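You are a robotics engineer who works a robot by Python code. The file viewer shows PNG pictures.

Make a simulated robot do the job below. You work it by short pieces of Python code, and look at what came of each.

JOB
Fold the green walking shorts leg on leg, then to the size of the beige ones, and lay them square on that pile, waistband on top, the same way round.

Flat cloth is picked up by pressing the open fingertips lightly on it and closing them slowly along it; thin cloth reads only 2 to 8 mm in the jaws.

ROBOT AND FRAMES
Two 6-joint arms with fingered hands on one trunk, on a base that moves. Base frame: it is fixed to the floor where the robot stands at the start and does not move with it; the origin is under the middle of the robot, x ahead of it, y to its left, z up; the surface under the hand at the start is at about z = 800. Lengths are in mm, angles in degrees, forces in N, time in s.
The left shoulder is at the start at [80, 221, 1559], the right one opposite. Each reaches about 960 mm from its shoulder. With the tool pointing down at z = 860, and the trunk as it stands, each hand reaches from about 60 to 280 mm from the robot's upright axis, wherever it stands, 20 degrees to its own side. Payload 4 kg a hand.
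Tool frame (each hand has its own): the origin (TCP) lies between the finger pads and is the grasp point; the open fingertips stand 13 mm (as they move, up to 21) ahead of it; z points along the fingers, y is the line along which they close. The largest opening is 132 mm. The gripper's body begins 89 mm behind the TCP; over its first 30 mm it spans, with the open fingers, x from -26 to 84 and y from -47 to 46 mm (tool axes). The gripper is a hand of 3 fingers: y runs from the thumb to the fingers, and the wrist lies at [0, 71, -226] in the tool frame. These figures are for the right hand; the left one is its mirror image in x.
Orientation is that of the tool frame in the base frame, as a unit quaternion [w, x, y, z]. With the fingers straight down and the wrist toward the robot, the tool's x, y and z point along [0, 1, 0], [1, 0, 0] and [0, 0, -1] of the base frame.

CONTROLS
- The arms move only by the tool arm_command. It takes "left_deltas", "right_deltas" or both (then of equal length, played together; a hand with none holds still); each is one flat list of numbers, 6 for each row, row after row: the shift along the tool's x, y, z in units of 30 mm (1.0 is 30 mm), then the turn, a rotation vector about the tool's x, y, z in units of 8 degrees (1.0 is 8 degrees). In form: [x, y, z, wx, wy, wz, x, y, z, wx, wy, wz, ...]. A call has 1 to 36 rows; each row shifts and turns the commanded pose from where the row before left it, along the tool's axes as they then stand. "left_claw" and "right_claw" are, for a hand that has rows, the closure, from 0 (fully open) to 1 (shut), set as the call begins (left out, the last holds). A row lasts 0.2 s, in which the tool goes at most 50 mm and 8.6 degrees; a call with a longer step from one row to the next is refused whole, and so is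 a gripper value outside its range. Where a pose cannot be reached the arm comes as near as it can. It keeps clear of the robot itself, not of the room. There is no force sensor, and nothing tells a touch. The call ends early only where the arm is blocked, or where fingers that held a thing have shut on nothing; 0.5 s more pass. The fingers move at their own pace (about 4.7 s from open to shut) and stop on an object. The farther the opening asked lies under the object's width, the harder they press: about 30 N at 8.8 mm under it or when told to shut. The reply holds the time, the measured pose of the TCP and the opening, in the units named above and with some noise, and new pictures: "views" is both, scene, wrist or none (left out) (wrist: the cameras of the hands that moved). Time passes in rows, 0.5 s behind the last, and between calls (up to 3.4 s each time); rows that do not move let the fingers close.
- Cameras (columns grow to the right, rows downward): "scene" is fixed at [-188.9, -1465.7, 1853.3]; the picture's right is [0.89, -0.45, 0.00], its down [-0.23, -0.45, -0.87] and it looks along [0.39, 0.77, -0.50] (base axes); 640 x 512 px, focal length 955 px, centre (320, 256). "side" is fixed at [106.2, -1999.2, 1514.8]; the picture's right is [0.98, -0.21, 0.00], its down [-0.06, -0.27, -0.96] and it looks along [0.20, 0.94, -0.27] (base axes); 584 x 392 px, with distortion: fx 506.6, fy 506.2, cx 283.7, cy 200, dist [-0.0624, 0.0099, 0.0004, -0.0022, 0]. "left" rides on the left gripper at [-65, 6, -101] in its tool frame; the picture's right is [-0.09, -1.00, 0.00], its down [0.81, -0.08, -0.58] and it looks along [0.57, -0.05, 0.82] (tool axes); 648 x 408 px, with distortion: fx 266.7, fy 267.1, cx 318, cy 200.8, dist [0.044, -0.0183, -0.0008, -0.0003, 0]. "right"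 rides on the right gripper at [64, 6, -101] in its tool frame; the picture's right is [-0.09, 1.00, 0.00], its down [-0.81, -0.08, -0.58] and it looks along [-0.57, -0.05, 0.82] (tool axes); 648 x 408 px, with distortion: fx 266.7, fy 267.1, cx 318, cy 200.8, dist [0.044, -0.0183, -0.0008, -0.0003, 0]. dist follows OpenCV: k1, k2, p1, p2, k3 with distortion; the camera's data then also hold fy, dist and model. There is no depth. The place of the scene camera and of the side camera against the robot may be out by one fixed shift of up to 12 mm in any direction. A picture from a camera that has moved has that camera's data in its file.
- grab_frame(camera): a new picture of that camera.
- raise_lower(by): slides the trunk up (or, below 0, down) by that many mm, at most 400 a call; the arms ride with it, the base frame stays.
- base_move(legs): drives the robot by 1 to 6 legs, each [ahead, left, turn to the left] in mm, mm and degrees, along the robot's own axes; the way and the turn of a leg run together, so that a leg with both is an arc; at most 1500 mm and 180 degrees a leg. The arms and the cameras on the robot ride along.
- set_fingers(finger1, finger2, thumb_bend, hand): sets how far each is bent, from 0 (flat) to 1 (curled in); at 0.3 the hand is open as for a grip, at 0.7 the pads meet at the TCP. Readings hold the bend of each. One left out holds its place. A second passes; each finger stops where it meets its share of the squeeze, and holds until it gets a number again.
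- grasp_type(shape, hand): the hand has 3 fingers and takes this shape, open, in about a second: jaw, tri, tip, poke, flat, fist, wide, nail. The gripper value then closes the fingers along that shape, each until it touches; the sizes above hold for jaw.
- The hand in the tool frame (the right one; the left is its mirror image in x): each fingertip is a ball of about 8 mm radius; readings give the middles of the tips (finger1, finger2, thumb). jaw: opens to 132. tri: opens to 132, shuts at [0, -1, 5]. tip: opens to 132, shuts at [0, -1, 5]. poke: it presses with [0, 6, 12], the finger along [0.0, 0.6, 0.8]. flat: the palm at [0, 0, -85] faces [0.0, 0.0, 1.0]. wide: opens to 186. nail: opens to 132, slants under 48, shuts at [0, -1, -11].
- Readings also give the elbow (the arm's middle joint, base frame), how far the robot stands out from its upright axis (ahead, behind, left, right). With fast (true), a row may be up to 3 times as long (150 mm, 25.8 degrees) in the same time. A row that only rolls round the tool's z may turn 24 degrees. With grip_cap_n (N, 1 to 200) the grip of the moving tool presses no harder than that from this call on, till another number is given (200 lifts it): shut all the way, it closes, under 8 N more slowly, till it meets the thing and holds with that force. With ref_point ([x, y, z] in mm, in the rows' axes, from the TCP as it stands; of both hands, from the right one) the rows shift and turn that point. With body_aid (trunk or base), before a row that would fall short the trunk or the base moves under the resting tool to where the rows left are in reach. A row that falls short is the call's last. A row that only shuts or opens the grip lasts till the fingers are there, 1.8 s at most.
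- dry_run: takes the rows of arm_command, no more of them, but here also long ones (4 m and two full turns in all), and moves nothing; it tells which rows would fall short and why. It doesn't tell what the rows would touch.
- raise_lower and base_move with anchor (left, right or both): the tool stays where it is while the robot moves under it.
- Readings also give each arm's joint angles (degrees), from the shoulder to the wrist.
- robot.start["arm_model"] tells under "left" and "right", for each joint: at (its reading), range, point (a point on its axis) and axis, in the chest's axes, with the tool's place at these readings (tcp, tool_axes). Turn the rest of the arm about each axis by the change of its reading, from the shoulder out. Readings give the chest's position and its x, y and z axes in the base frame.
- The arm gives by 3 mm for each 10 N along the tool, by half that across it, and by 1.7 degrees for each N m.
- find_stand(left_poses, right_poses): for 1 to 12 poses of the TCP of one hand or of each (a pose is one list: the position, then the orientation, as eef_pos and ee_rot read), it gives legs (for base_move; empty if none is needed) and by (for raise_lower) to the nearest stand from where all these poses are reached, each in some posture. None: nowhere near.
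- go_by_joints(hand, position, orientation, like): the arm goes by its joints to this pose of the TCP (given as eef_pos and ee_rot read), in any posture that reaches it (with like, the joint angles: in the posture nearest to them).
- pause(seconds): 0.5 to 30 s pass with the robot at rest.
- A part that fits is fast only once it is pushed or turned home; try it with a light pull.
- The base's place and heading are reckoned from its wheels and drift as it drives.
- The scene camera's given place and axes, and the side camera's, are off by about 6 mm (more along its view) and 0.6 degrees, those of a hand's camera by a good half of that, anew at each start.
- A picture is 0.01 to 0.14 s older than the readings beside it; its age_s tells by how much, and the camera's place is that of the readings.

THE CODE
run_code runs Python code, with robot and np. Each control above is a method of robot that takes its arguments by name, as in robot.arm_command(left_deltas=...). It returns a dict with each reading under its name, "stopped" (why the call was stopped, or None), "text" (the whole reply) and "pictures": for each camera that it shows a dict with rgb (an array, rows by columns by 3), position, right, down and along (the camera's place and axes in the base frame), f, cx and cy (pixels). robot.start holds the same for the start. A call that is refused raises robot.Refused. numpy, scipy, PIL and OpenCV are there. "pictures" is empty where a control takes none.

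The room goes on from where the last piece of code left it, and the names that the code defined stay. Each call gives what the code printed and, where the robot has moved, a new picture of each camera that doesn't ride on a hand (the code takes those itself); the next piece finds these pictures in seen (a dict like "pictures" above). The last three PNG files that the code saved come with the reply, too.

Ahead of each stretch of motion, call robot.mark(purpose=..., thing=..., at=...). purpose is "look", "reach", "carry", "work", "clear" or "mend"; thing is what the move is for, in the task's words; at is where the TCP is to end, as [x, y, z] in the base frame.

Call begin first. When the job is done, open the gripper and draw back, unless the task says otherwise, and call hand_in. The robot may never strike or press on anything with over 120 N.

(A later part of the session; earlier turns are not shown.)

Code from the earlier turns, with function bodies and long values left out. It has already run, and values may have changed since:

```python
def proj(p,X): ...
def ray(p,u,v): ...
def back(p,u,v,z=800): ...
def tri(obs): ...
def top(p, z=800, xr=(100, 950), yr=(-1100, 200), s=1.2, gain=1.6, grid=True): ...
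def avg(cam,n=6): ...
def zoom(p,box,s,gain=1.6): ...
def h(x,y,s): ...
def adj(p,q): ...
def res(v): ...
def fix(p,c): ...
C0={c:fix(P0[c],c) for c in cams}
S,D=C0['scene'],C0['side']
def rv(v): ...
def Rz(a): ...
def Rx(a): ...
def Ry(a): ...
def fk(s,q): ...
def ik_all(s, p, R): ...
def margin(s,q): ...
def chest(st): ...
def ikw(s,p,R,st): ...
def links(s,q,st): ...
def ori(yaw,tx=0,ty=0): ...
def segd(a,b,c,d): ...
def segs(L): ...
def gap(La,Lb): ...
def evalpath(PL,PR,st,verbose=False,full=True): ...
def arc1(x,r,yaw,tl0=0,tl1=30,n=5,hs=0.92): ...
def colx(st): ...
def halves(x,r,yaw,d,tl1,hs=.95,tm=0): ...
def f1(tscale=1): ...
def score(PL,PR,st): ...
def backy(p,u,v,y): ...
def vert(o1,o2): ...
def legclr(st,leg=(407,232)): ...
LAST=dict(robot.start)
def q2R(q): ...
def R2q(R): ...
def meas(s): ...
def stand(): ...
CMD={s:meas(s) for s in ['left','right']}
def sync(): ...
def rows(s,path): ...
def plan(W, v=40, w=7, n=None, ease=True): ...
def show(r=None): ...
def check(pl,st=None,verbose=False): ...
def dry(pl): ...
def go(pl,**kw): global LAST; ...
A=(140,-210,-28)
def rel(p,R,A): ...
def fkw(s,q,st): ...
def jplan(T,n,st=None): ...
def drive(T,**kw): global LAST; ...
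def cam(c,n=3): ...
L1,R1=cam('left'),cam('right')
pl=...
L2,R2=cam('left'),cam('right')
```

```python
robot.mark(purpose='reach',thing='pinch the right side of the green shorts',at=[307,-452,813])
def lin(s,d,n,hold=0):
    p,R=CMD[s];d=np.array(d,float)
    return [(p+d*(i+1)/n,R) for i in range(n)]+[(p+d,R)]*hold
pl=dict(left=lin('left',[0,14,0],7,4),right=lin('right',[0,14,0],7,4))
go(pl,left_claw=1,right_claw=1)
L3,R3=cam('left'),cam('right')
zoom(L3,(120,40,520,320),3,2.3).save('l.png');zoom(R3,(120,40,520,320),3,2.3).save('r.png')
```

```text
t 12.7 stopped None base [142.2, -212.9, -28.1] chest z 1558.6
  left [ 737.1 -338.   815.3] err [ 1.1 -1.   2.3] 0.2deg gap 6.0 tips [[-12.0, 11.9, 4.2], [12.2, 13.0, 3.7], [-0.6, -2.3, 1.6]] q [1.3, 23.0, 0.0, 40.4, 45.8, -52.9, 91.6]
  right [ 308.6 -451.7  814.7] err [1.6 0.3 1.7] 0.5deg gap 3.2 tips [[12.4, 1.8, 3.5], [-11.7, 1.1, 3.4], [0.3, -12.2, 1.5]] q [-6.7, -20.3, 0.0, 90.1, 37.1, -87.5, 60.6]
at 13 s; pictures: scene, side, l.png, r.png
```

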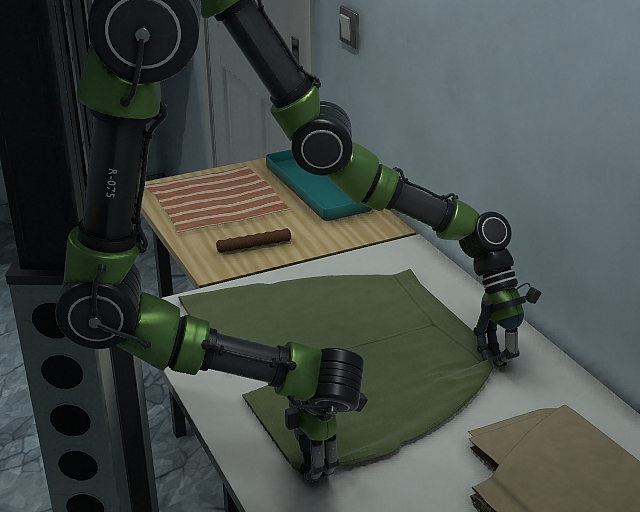

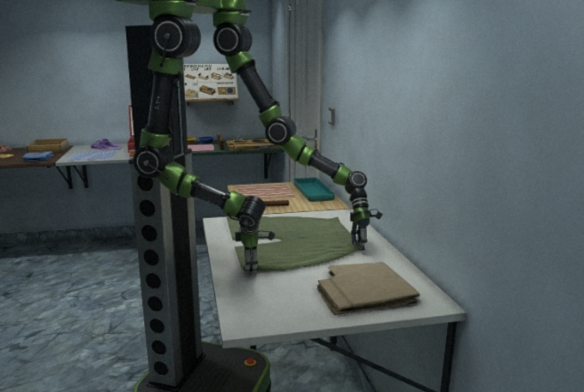

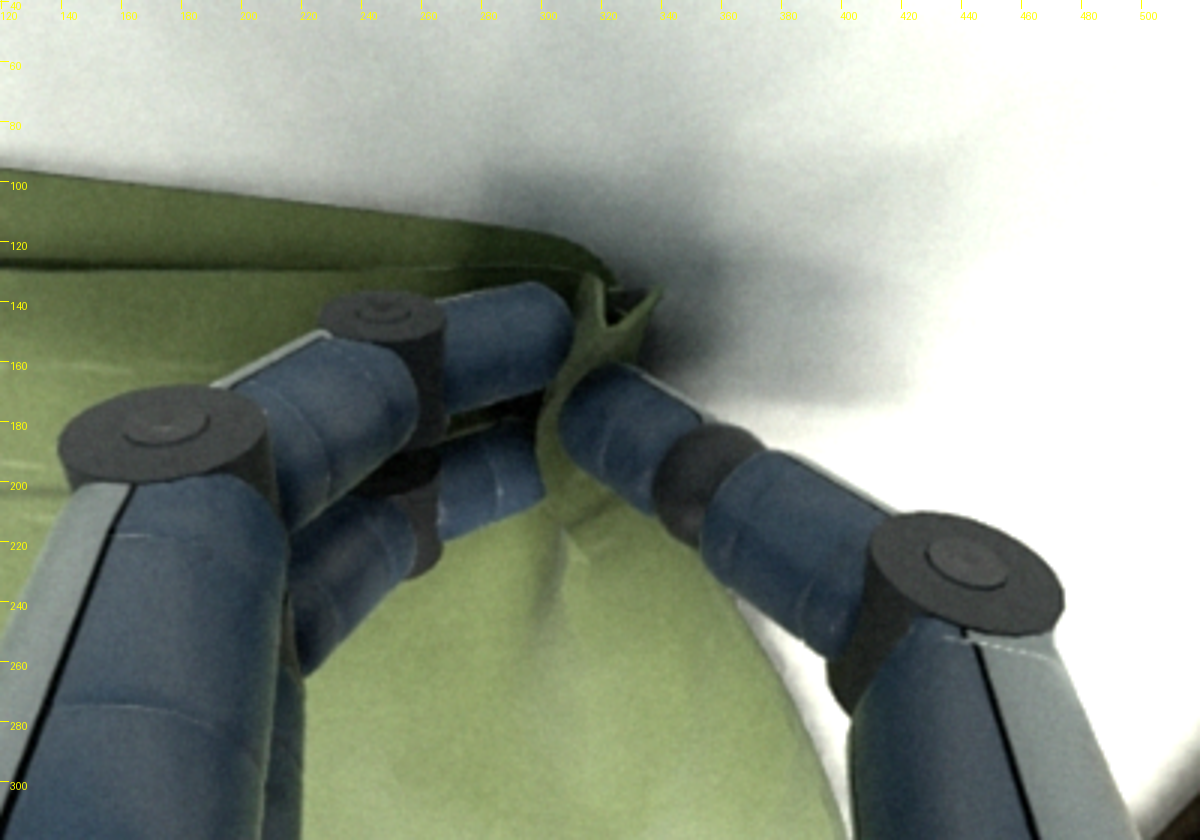

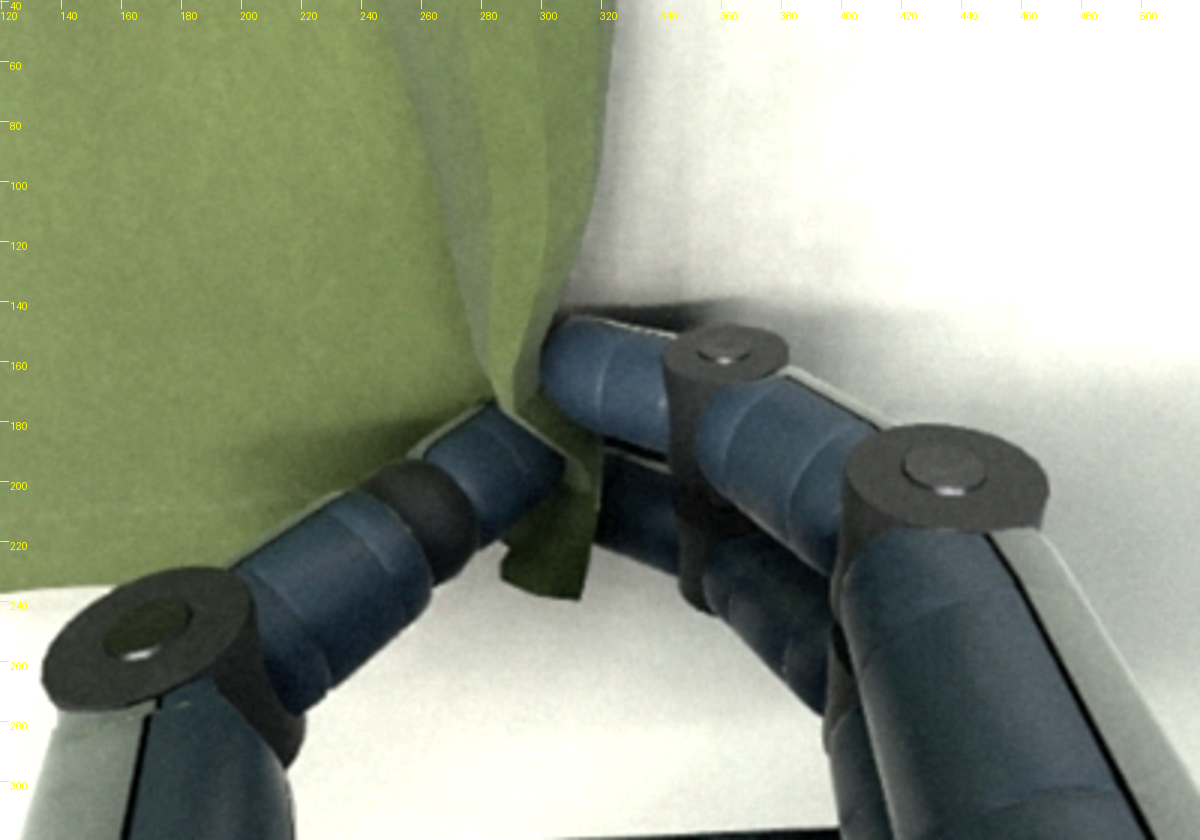

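```python
S3=cam('scene',5)
top(S3,z=804,xr=(150,900),yr=(-750,200),s=1.6,gain=1.5).save('a.png')
```

```text
at 13 s; pictures: a.png
```

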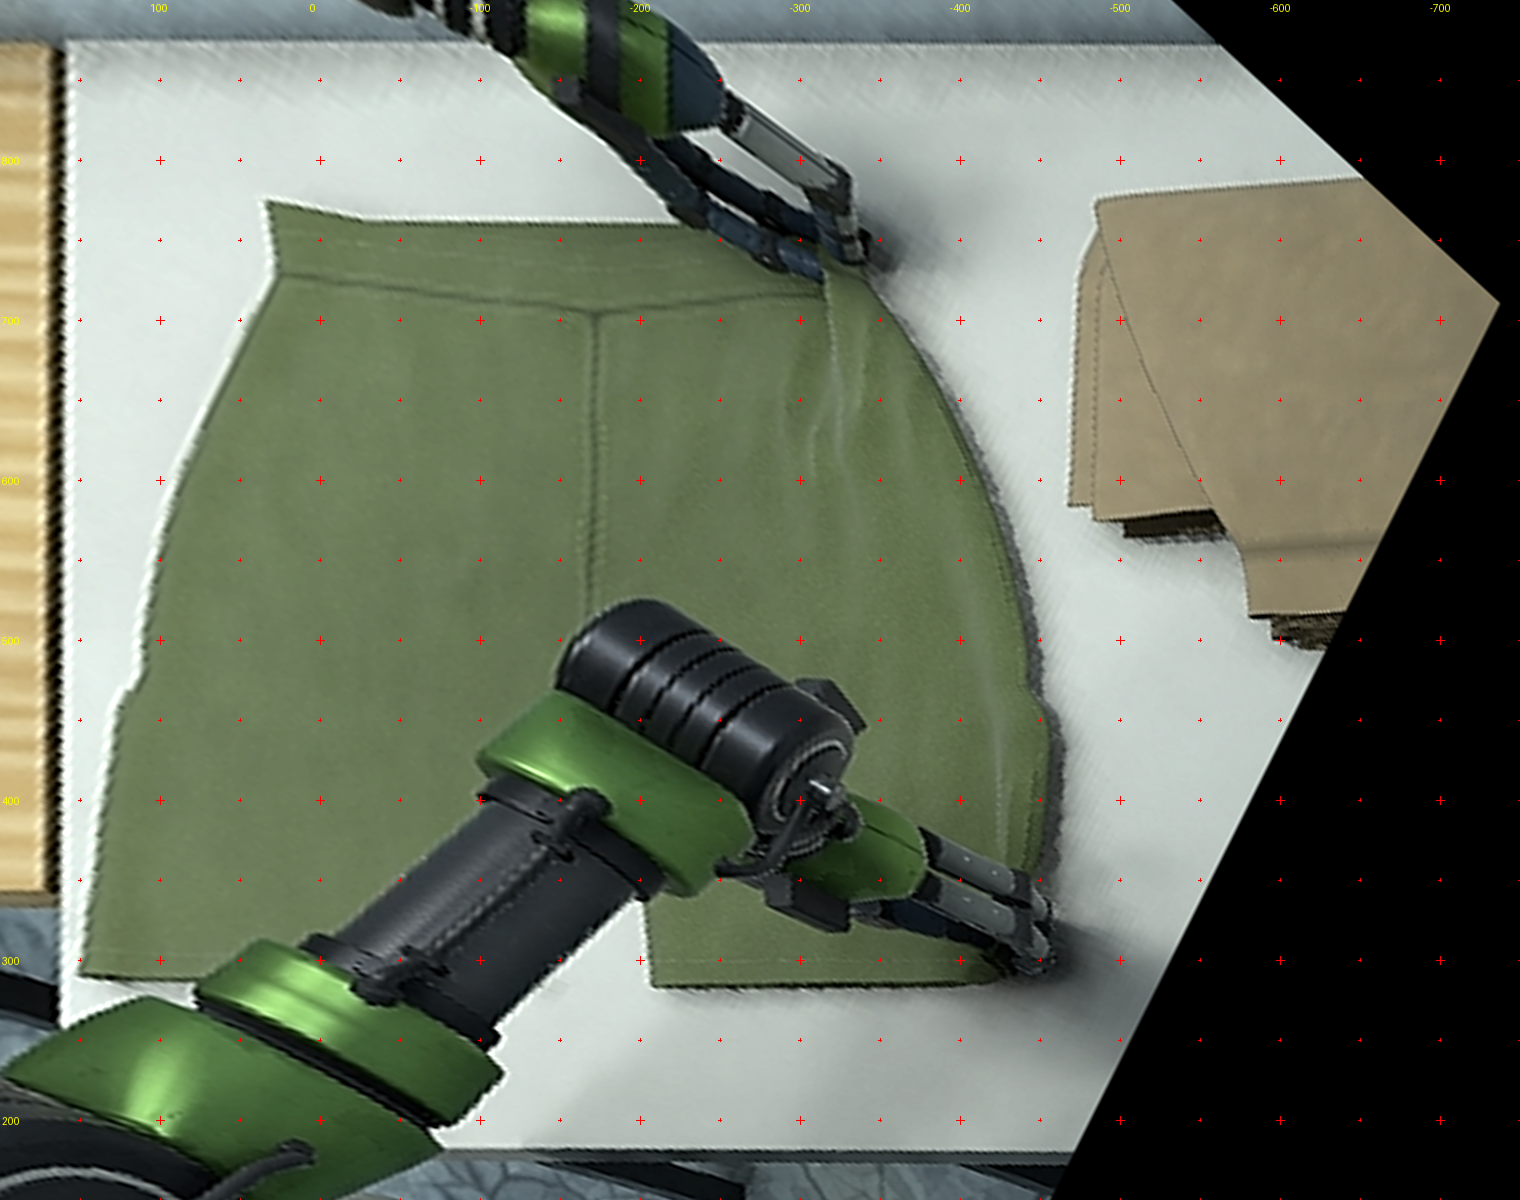

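```python
robot.mark(purpose='work',thing='fold the green shorts leg on leg',at=[307,80,825])
Z=814
W=dict(right=[([307,y,Z+z],ori(-90)) for y,z in [(-434,62),(-392,130),(-325,190)]],
       left=[([735,y,Z+z],ori(90)) for y,z in [(-329,34),(-306,70),(-272,100)]])
pl=plan(W,v=22);check(pl);go(pl)
L4,R4=cam('left'),cam('right')
zoom(L4,(0,0,648,408),2,2).save('l.png');zoom(R4,(0,0,648,408),2,2).save('r.png')
```

```text
rows 13 margin,gap,wall,elbow [ 20. 158.  50. 333.]
t 16.6 stopped None base [142.2, -212.9, -28.1] chest z 1558.6
  left [ 735.5 -273.6  913.5] err [ 0.5 -1.6 -0.5] 0.1deg gap 5.6 tips [[-12.0, 11.9, 4.2], [12.2, 13.0, 3.7], [0.8, -2.5, 1.7]] q [8.7, 10.2, 0.0, 76.7, 38.9, -75.2, 103.1]
  right [ 307.8 -324.9 1004.1] err [0.8 0.1 0.1] 0.3deg gap 2.8 tips [[12.2, 0.1, 3.5], [-11.7, 1.1, 3.4], [0.3, -12.2, 1.5]] q [-42.2, -27.4, 0.0, 127.3, 38.7, -88.7, 106.9]
at 17 s; pictures: scene, side, l.png, r.png
```

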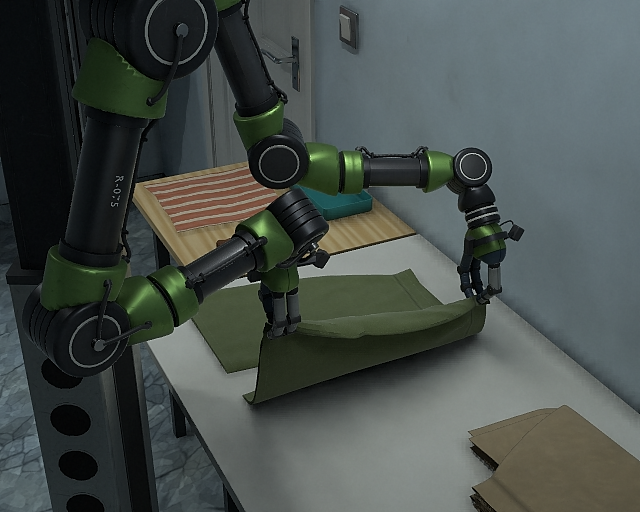

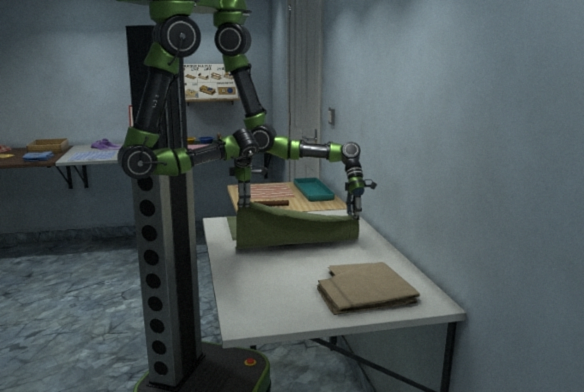

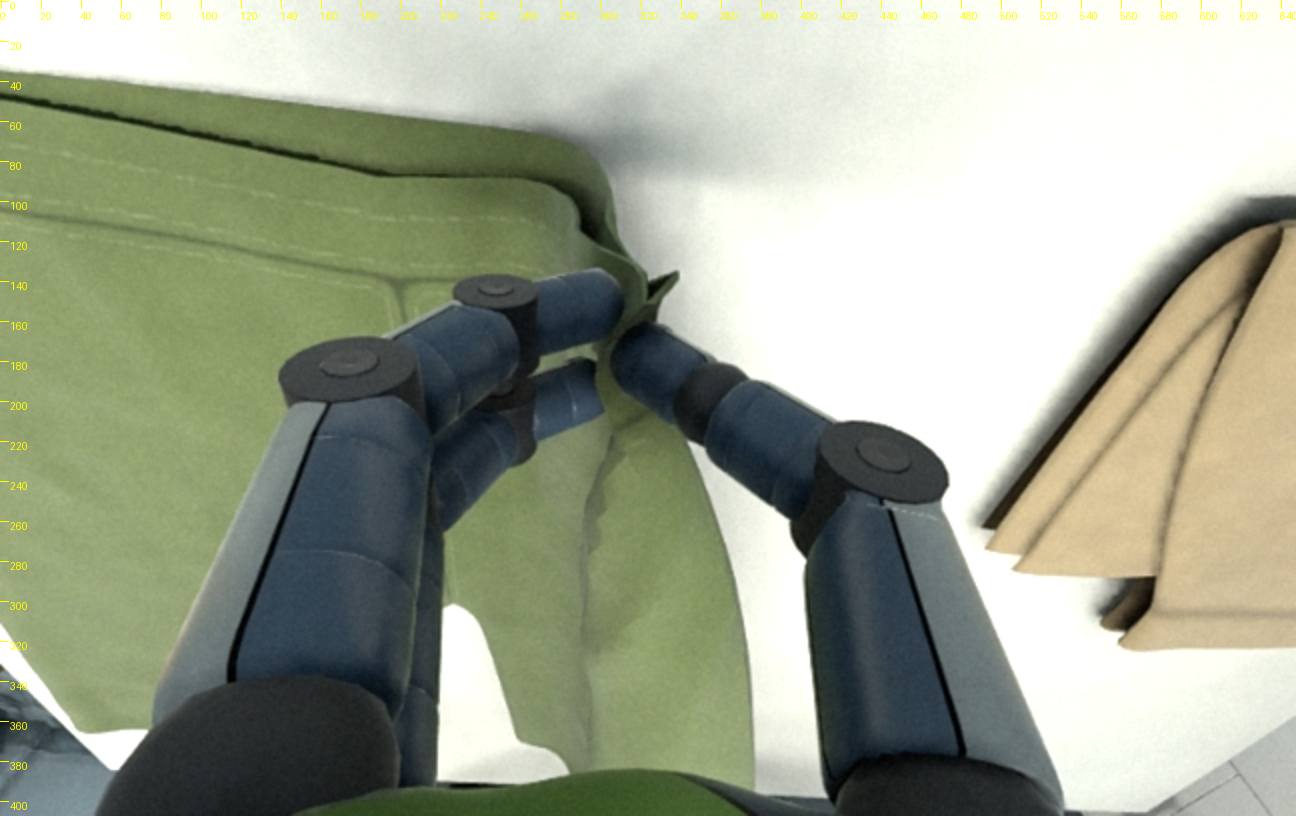

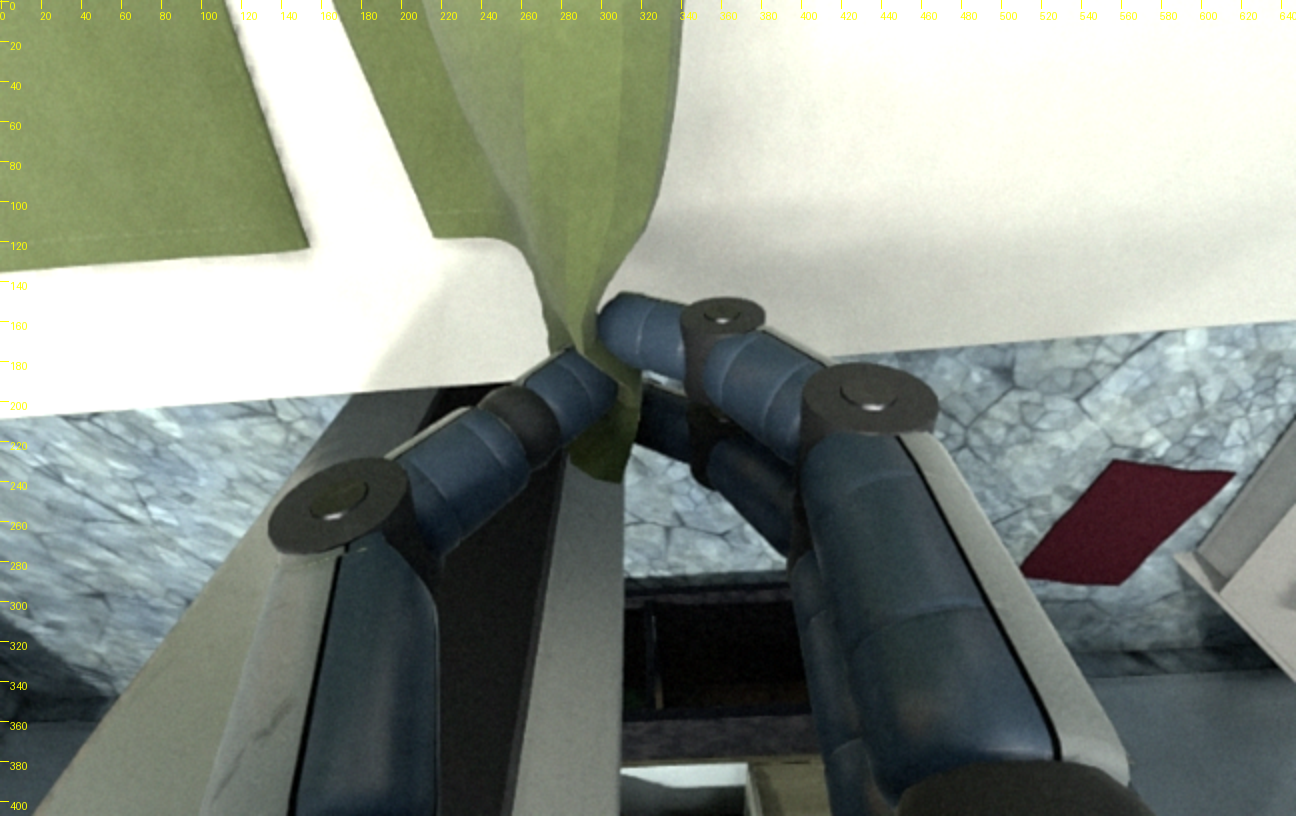

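```python
drive((142,-23,-28.1))
L5,R5=cam('left'),cam('right')
zoom(L5,(0,0,648,408),2,2).save('l.png');zoom(R5,(0,0,648,408),2,2).save('r.png')
```

```text
leg [-89.6 167.4   0. ]
t 18.8 stopped None base [139.2, -24.9, -28.0] chest z 1558.6
  left [734.  -79.2 913.7] err [0. 0. 0.] 0.0deg gap 5.6 tips [[-12.0, 11.9, 4.2], [12.2, 13.0, 3.7], [0.8, -2.5, 1.7]] q [8.8, 10.2, 0.0, 76.8, 38.9, -75.3, 103.0]
  right [ 306.5 -131.3 1004.3] err [0. 0. 0.] 0.0deg gap 2.8 tips [[12.2, 0.1, 3.5], [-11.7, 1.1, 3.4], [0.3, -12.2, 1.5]] q [-42.2, -27.4, 0.0, 127.4, 38.6, -88.7, 106.9]
at 19 s; pictures: scene, side, l.png, r.png
```

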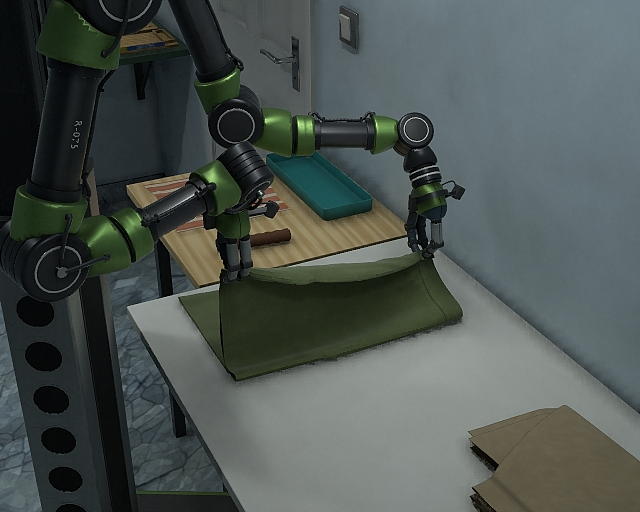

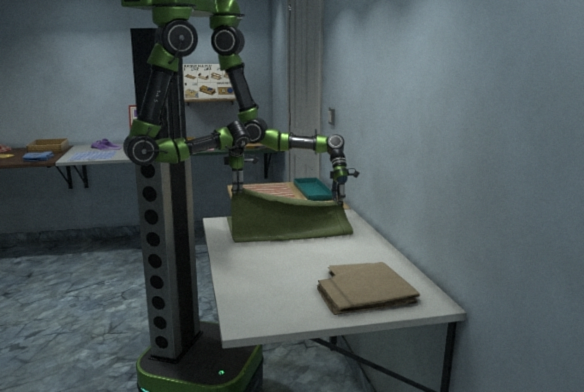

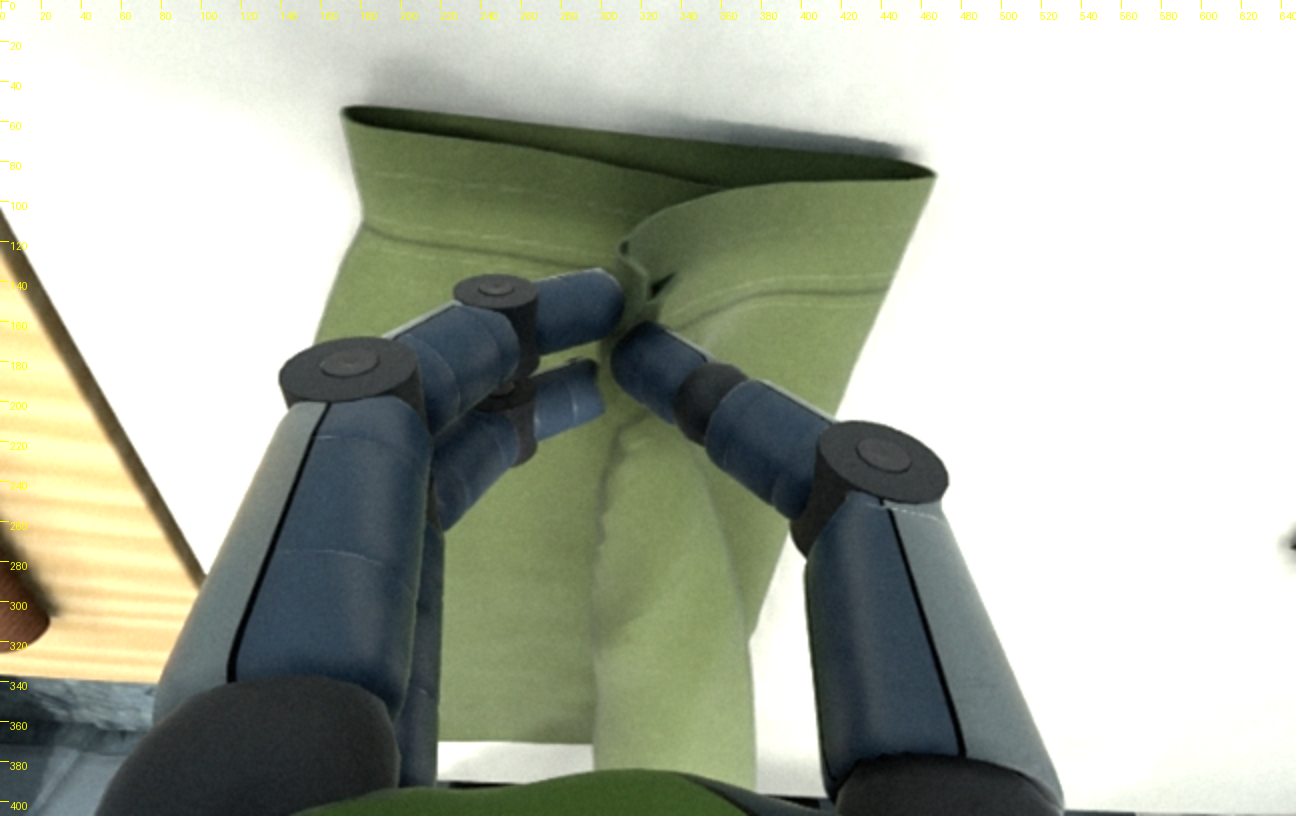

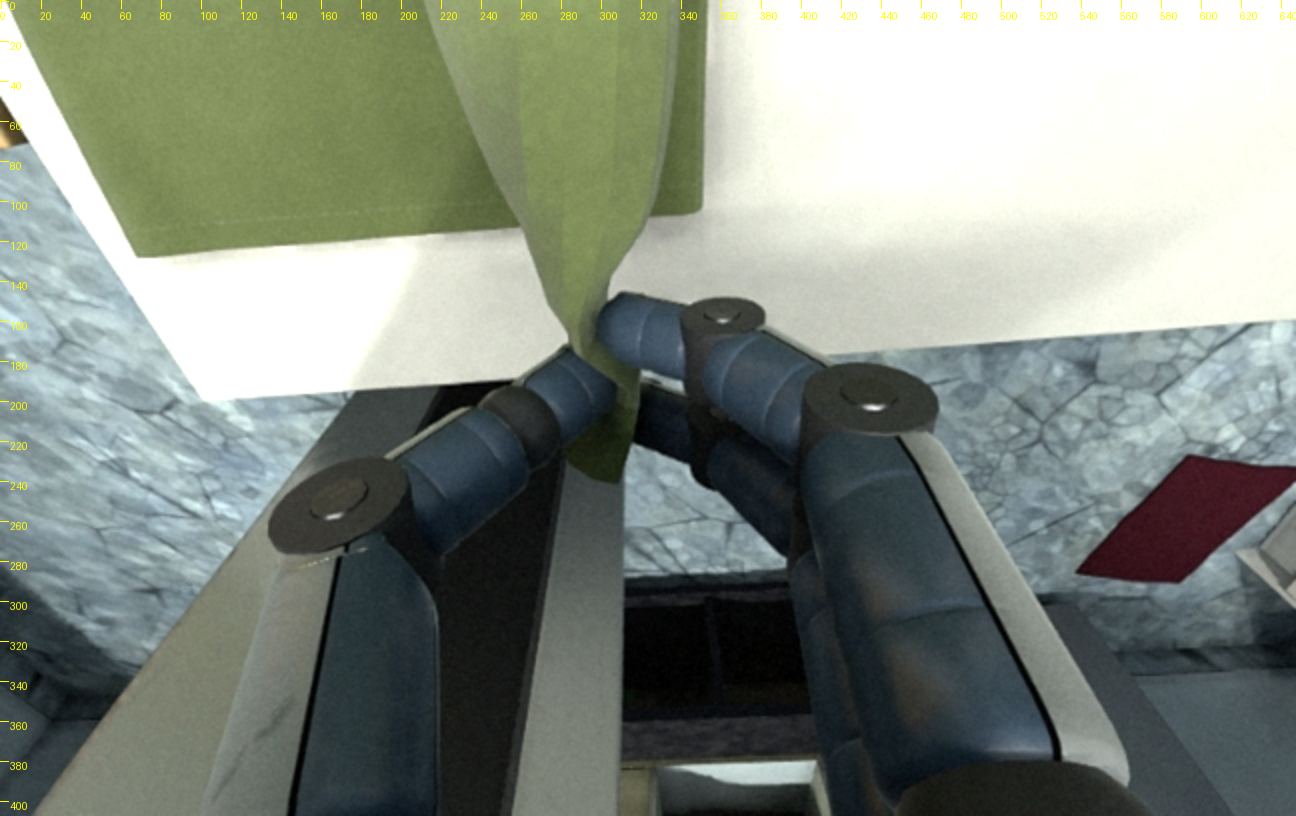

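```python
S5=cam('scene',5)
print('waist L',back(L5,170.5,54,810).round(1),'seam L',back(L5,181,112,807).round(1),'fold',back(L5,467,87,815).round(1))
print('hem Lo',back(R5,67,128,807).round(1),'table corner',back(R5,101,200,800).round(1),'top inner',back(R5,351,105,810).round(1))
print('before: lower inner',back(R4,154,123,804).round(1),'right inner',back(R4,216,118,804).round(1))
zoom(S5,(160,220,480,400),5).save('a.png')
top(L5,z=808,xr=(200,850),yr=(-350,250),s=1.8,gain=1.6).save('l.png')
top(R5,z=806,xr=(150,450),yr=(-300,250),s=2.4,gain=1.6).save('r.png')
```

```text
waist L [765.1  21.1 810. ] seam L [725.7  23.7 807. ] fold [ 764.3 -182.3  815. ]
hem Lo [289.7 150.5 807. ] table corner [188.4 174.1 800. ] top inner [ 289.7 -167.7  810. ]
before: lower inner [ 288.1 -138.2  804. ] right inner [ 288.1 -209.   804. ]
at 19 s; pictures: a.png, l.png, r.png
```

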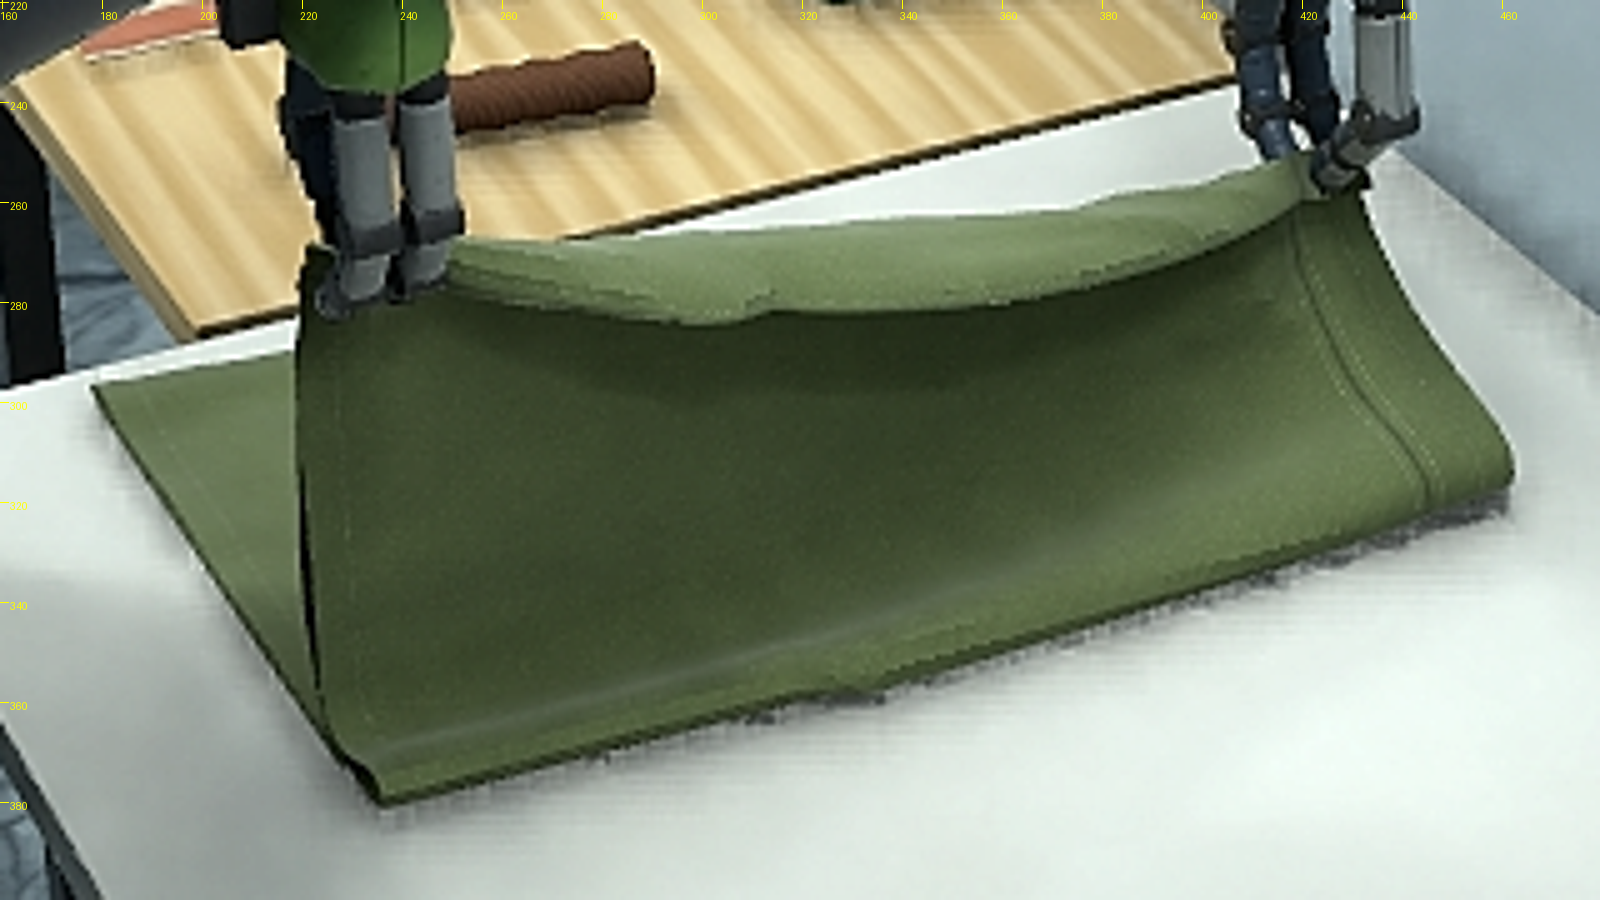

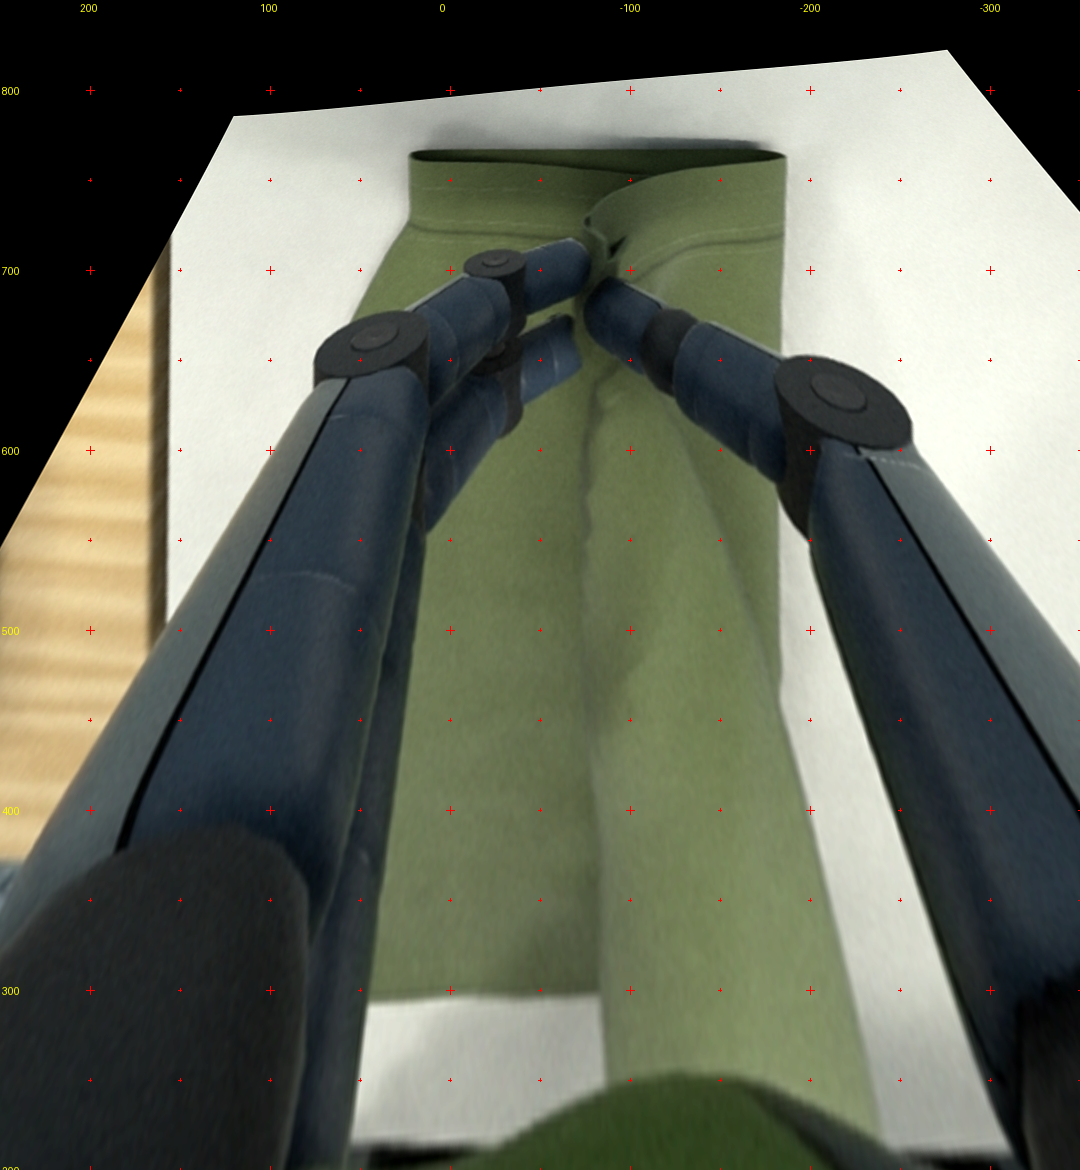

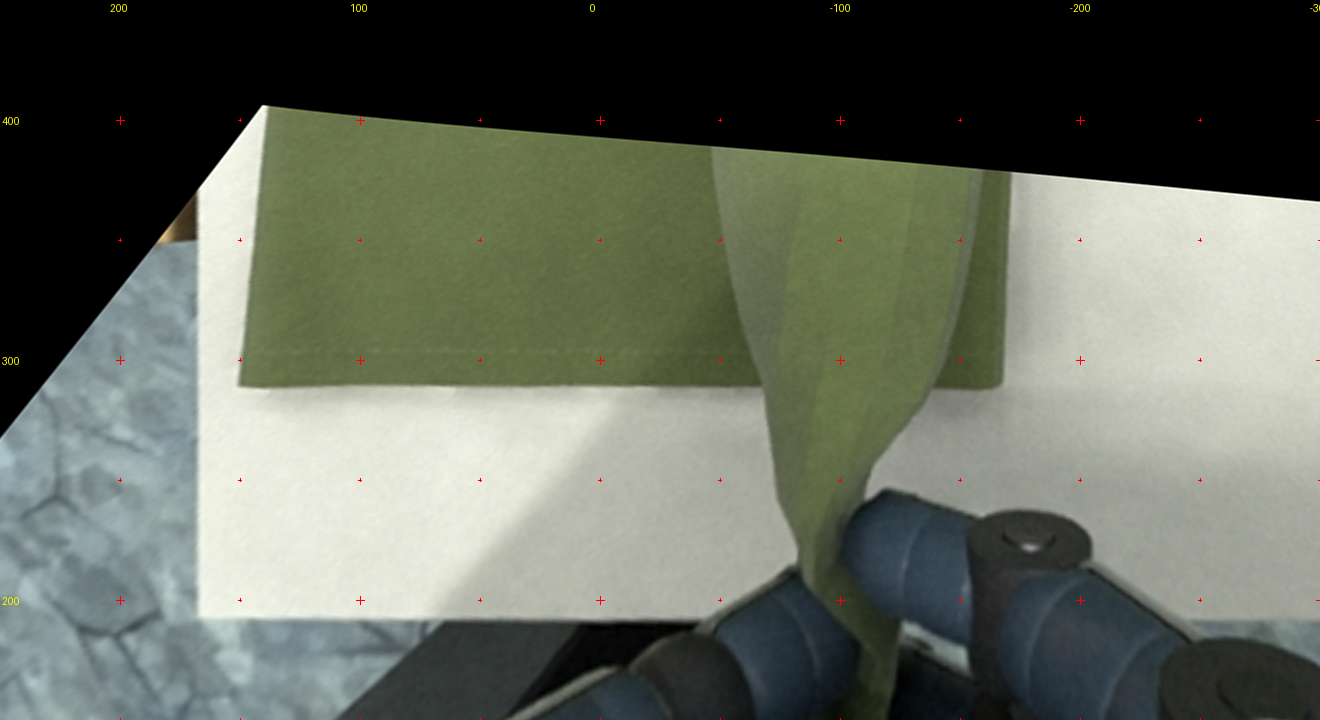

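```python
def second(tl,tr):
    return dict(right=[([x,y,z],ori(-90,tx=-tr*f)) for x,y,z,f in [(310,-45,975,.25),(312,30,920,.55),(313,78,865,.85),(313,98,838,1)]],
       left=[([x,y,z],ori(90,tx=-tl*f)) for x,y,z,f in [(737,-62,898,.25),(739,-44,875,.55),(741,-32,852,.85),(741,-28,838,1)]])
for tl,tr in [(30,30),(40,30),(40,40),(45,25)]:
    pl=plan(second(tl,tr),v=22);print(tl,tr);check(pl)
pl=plan(second(38,32),v=22);check(pl,verbose=True);dry(pl)
```

```text
30 30
rows 16 margin,gap,wall,elbow [ 16.  30.  45. 320.]
40 30
rows 16 margin,gap,wall,elbow -1
40 40
rows 16 margin,gap,wall,elbow -1
45 25
rows 16 margin,gap,wall,elbow -1
[734. -78. 913.] [ 10.  10.  76.  40. -75. 101.] [ 307. -124. 1003.] [-46. -27. 126.  37. -86. 110.] m 21 gap 147 wall 52 elbow 335
[735. -75. 910.] [ 11.  10.  75.  42. -75.  99.] [ 308. -109.  999.] [-51. -25. 125.  35. -84. 114.] m 22 gap 135 wall 51 elbow 334
[736. -71. 907.] [ 13.  10.  74.  44. -75.  97.] [308. -89. 993.] [-57. -23. 123.  32. -82. 119.] m 24 gap 120 wall 51 elbow 334
[736. -67. 903.] [ 14.   9.  73.  47. -75.  94.] [309. -70. 986.] [-62. -21. 120.  28. -80. 124.] m 27 gap 107 wall 50 elbow 333
[737. -63. 899.] [ 16.   9.  72.  49. -75.  92.] [310. -51. 978.] [-67. -19. 117.  26. -78. 128.] m 30 gap 94 wall 49 elbow 329
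[737. -59. 895.] [ 17.   9.  70.  52. -76.  89.] [310. -34. 969.] [-71. -16. 114.  23. -77. 132.] m 33 gap 81 wall 49 elbow 326
[738. -55. 891.] [ 19.  10.  68.  55. -76.  86.] [311. -16. 958.] [-75. -13. 110.  20. -76. 136.] m 32 gap 68 wall 48 elbow 323
[738. -51. 885.] [ 21.  10.  66.  58. -77.  82.] [311.   0. 946.] [-78. -10. 105.  17. -75. 138.] m 29 gap 53 wall 48 elbow 321
[739. -47. 880.] [ 23.  11.  63.  61. -77.  79.] [312.  16. 932.] [-80.  -7. 100.  15. -74. 141.] m 27 gap 41 wall 48 elbow 320
[739. -44. 874.] [ 24.  12.  60.  63. -78.  75.] [312.  32. 919.] [-83.  -4.  95.  13. -73. 143.] m 24 gap 35 wall 47 elbow 320
[740. -40. 869.] [ 26.  13.  55.  67. -79.  71.] [312.  46. 904.] [-85.  -0.  89.  11. -72. 145.] m 22 gap 36 wall 47 elbow 322
[740. -37. 862.] [ 28.  15.  50.  70. -80.  66.] [313.  59. 888.] [-87.   3.  82.   9. -71. 147.] m 20 gap 48 wall 46 elbow 325
[741. -33. 855.] [ 29.  17.  42.  73. -82.  61.] [313.  72. 872.] [-88.   7.  74.   8. -69. 149.] m 19 gap 69 wall 45 elbow 330
[741. -31. 848.] [ 31.  22.  31.  75. -83.  54.] [313.  85. 856.] [-90.  12.  65.   6. -67. 150.] m 16 gap 106 wall 45 elbow 338
unreachable [741.         -28.77032541 841.19104448] [313.          93.85109841 843.85800255] False True
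unreachable [741. -28. 838.] [313.  98. 838.] False True
rows 16 margin,gap,wall,elbow [ 16.  35.  45. 320.]
every row is in reach
left fingertips at the last pose, as now bent (base frame): [[753.0, -22.0, 827.0], [729.0, -21.0, 827.0], [741.0, -31.0, 838.0]]
right fingertips at the last pose, as now bent (base frame): [[325.0, 95.0, 835.0], [301.0, 94.0, 835.0], [313.0, 106.0, 830.0]]
at 19 s; pictures: scene, side
```

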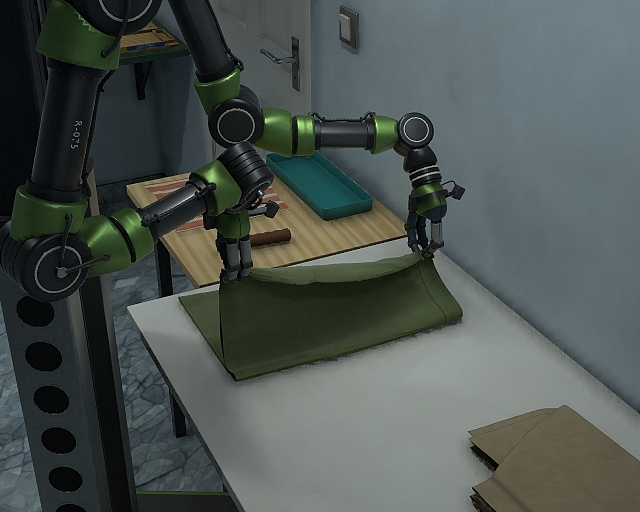

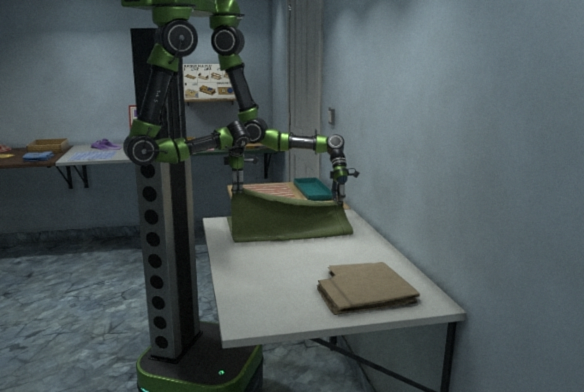

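```python
W=dict(right=[([x,y,z],ori(-90,tx=-t)) for x,y,z,t in [(310,-45,972,4),(312,30,915,13),(313,78,863,27),(313,98,838,34)]],
       left=[([x,y,z],ori(90,tx=-t)) for x,y,z,t in [(737,-62,898,9),(739,-44,875,19),(741,-32,852,27),(741,-28,838,30)]])
pl=plan(W,v=22);check(pl);go(pl)
L6,R6=cam('left'),cam('right');S6=cam('scene',4)
zoom(L6,(0,0,648,408),2,2).save('l.png');zoom(R6,(0,0,648,408),2,2).save('r.png');zoom(S6,(140,220,480,400),5).save('a.png')
```

```text
rows 16 margin,gap,wall,elbow [ 15.  40.  45. 320.]
t 22.9 stopped None base [139.3, -25.1, -28.0] chest z 1558.6
  left [741.  -28.2 837.5] err [ 0.  -0.2 -0.5] 0.3deg gap 5.6 tips [[-12.0, 11.9, 4.2], [12.2, 13.0, 3.7], [0.8, -2.5, 1.7]] q [29.1, 18.9, 0.0, 38.4, 72.2, -80.1, 58.8]
  right [314.1  97.  837.7] err [ 1.1 -1.  -0.3] 0.3deg gap 2.8 tips [[11.5, 0.8, 4.4], [-11.7, 1.1, 3.4], [0.3, -12.2, 1.5]] q [-91.8, 18.6, 0.0, 51.8, 2.9, -65.0, 152.9]
at 23 s; pictures: scene, side, l.png, r.png, a.png
```

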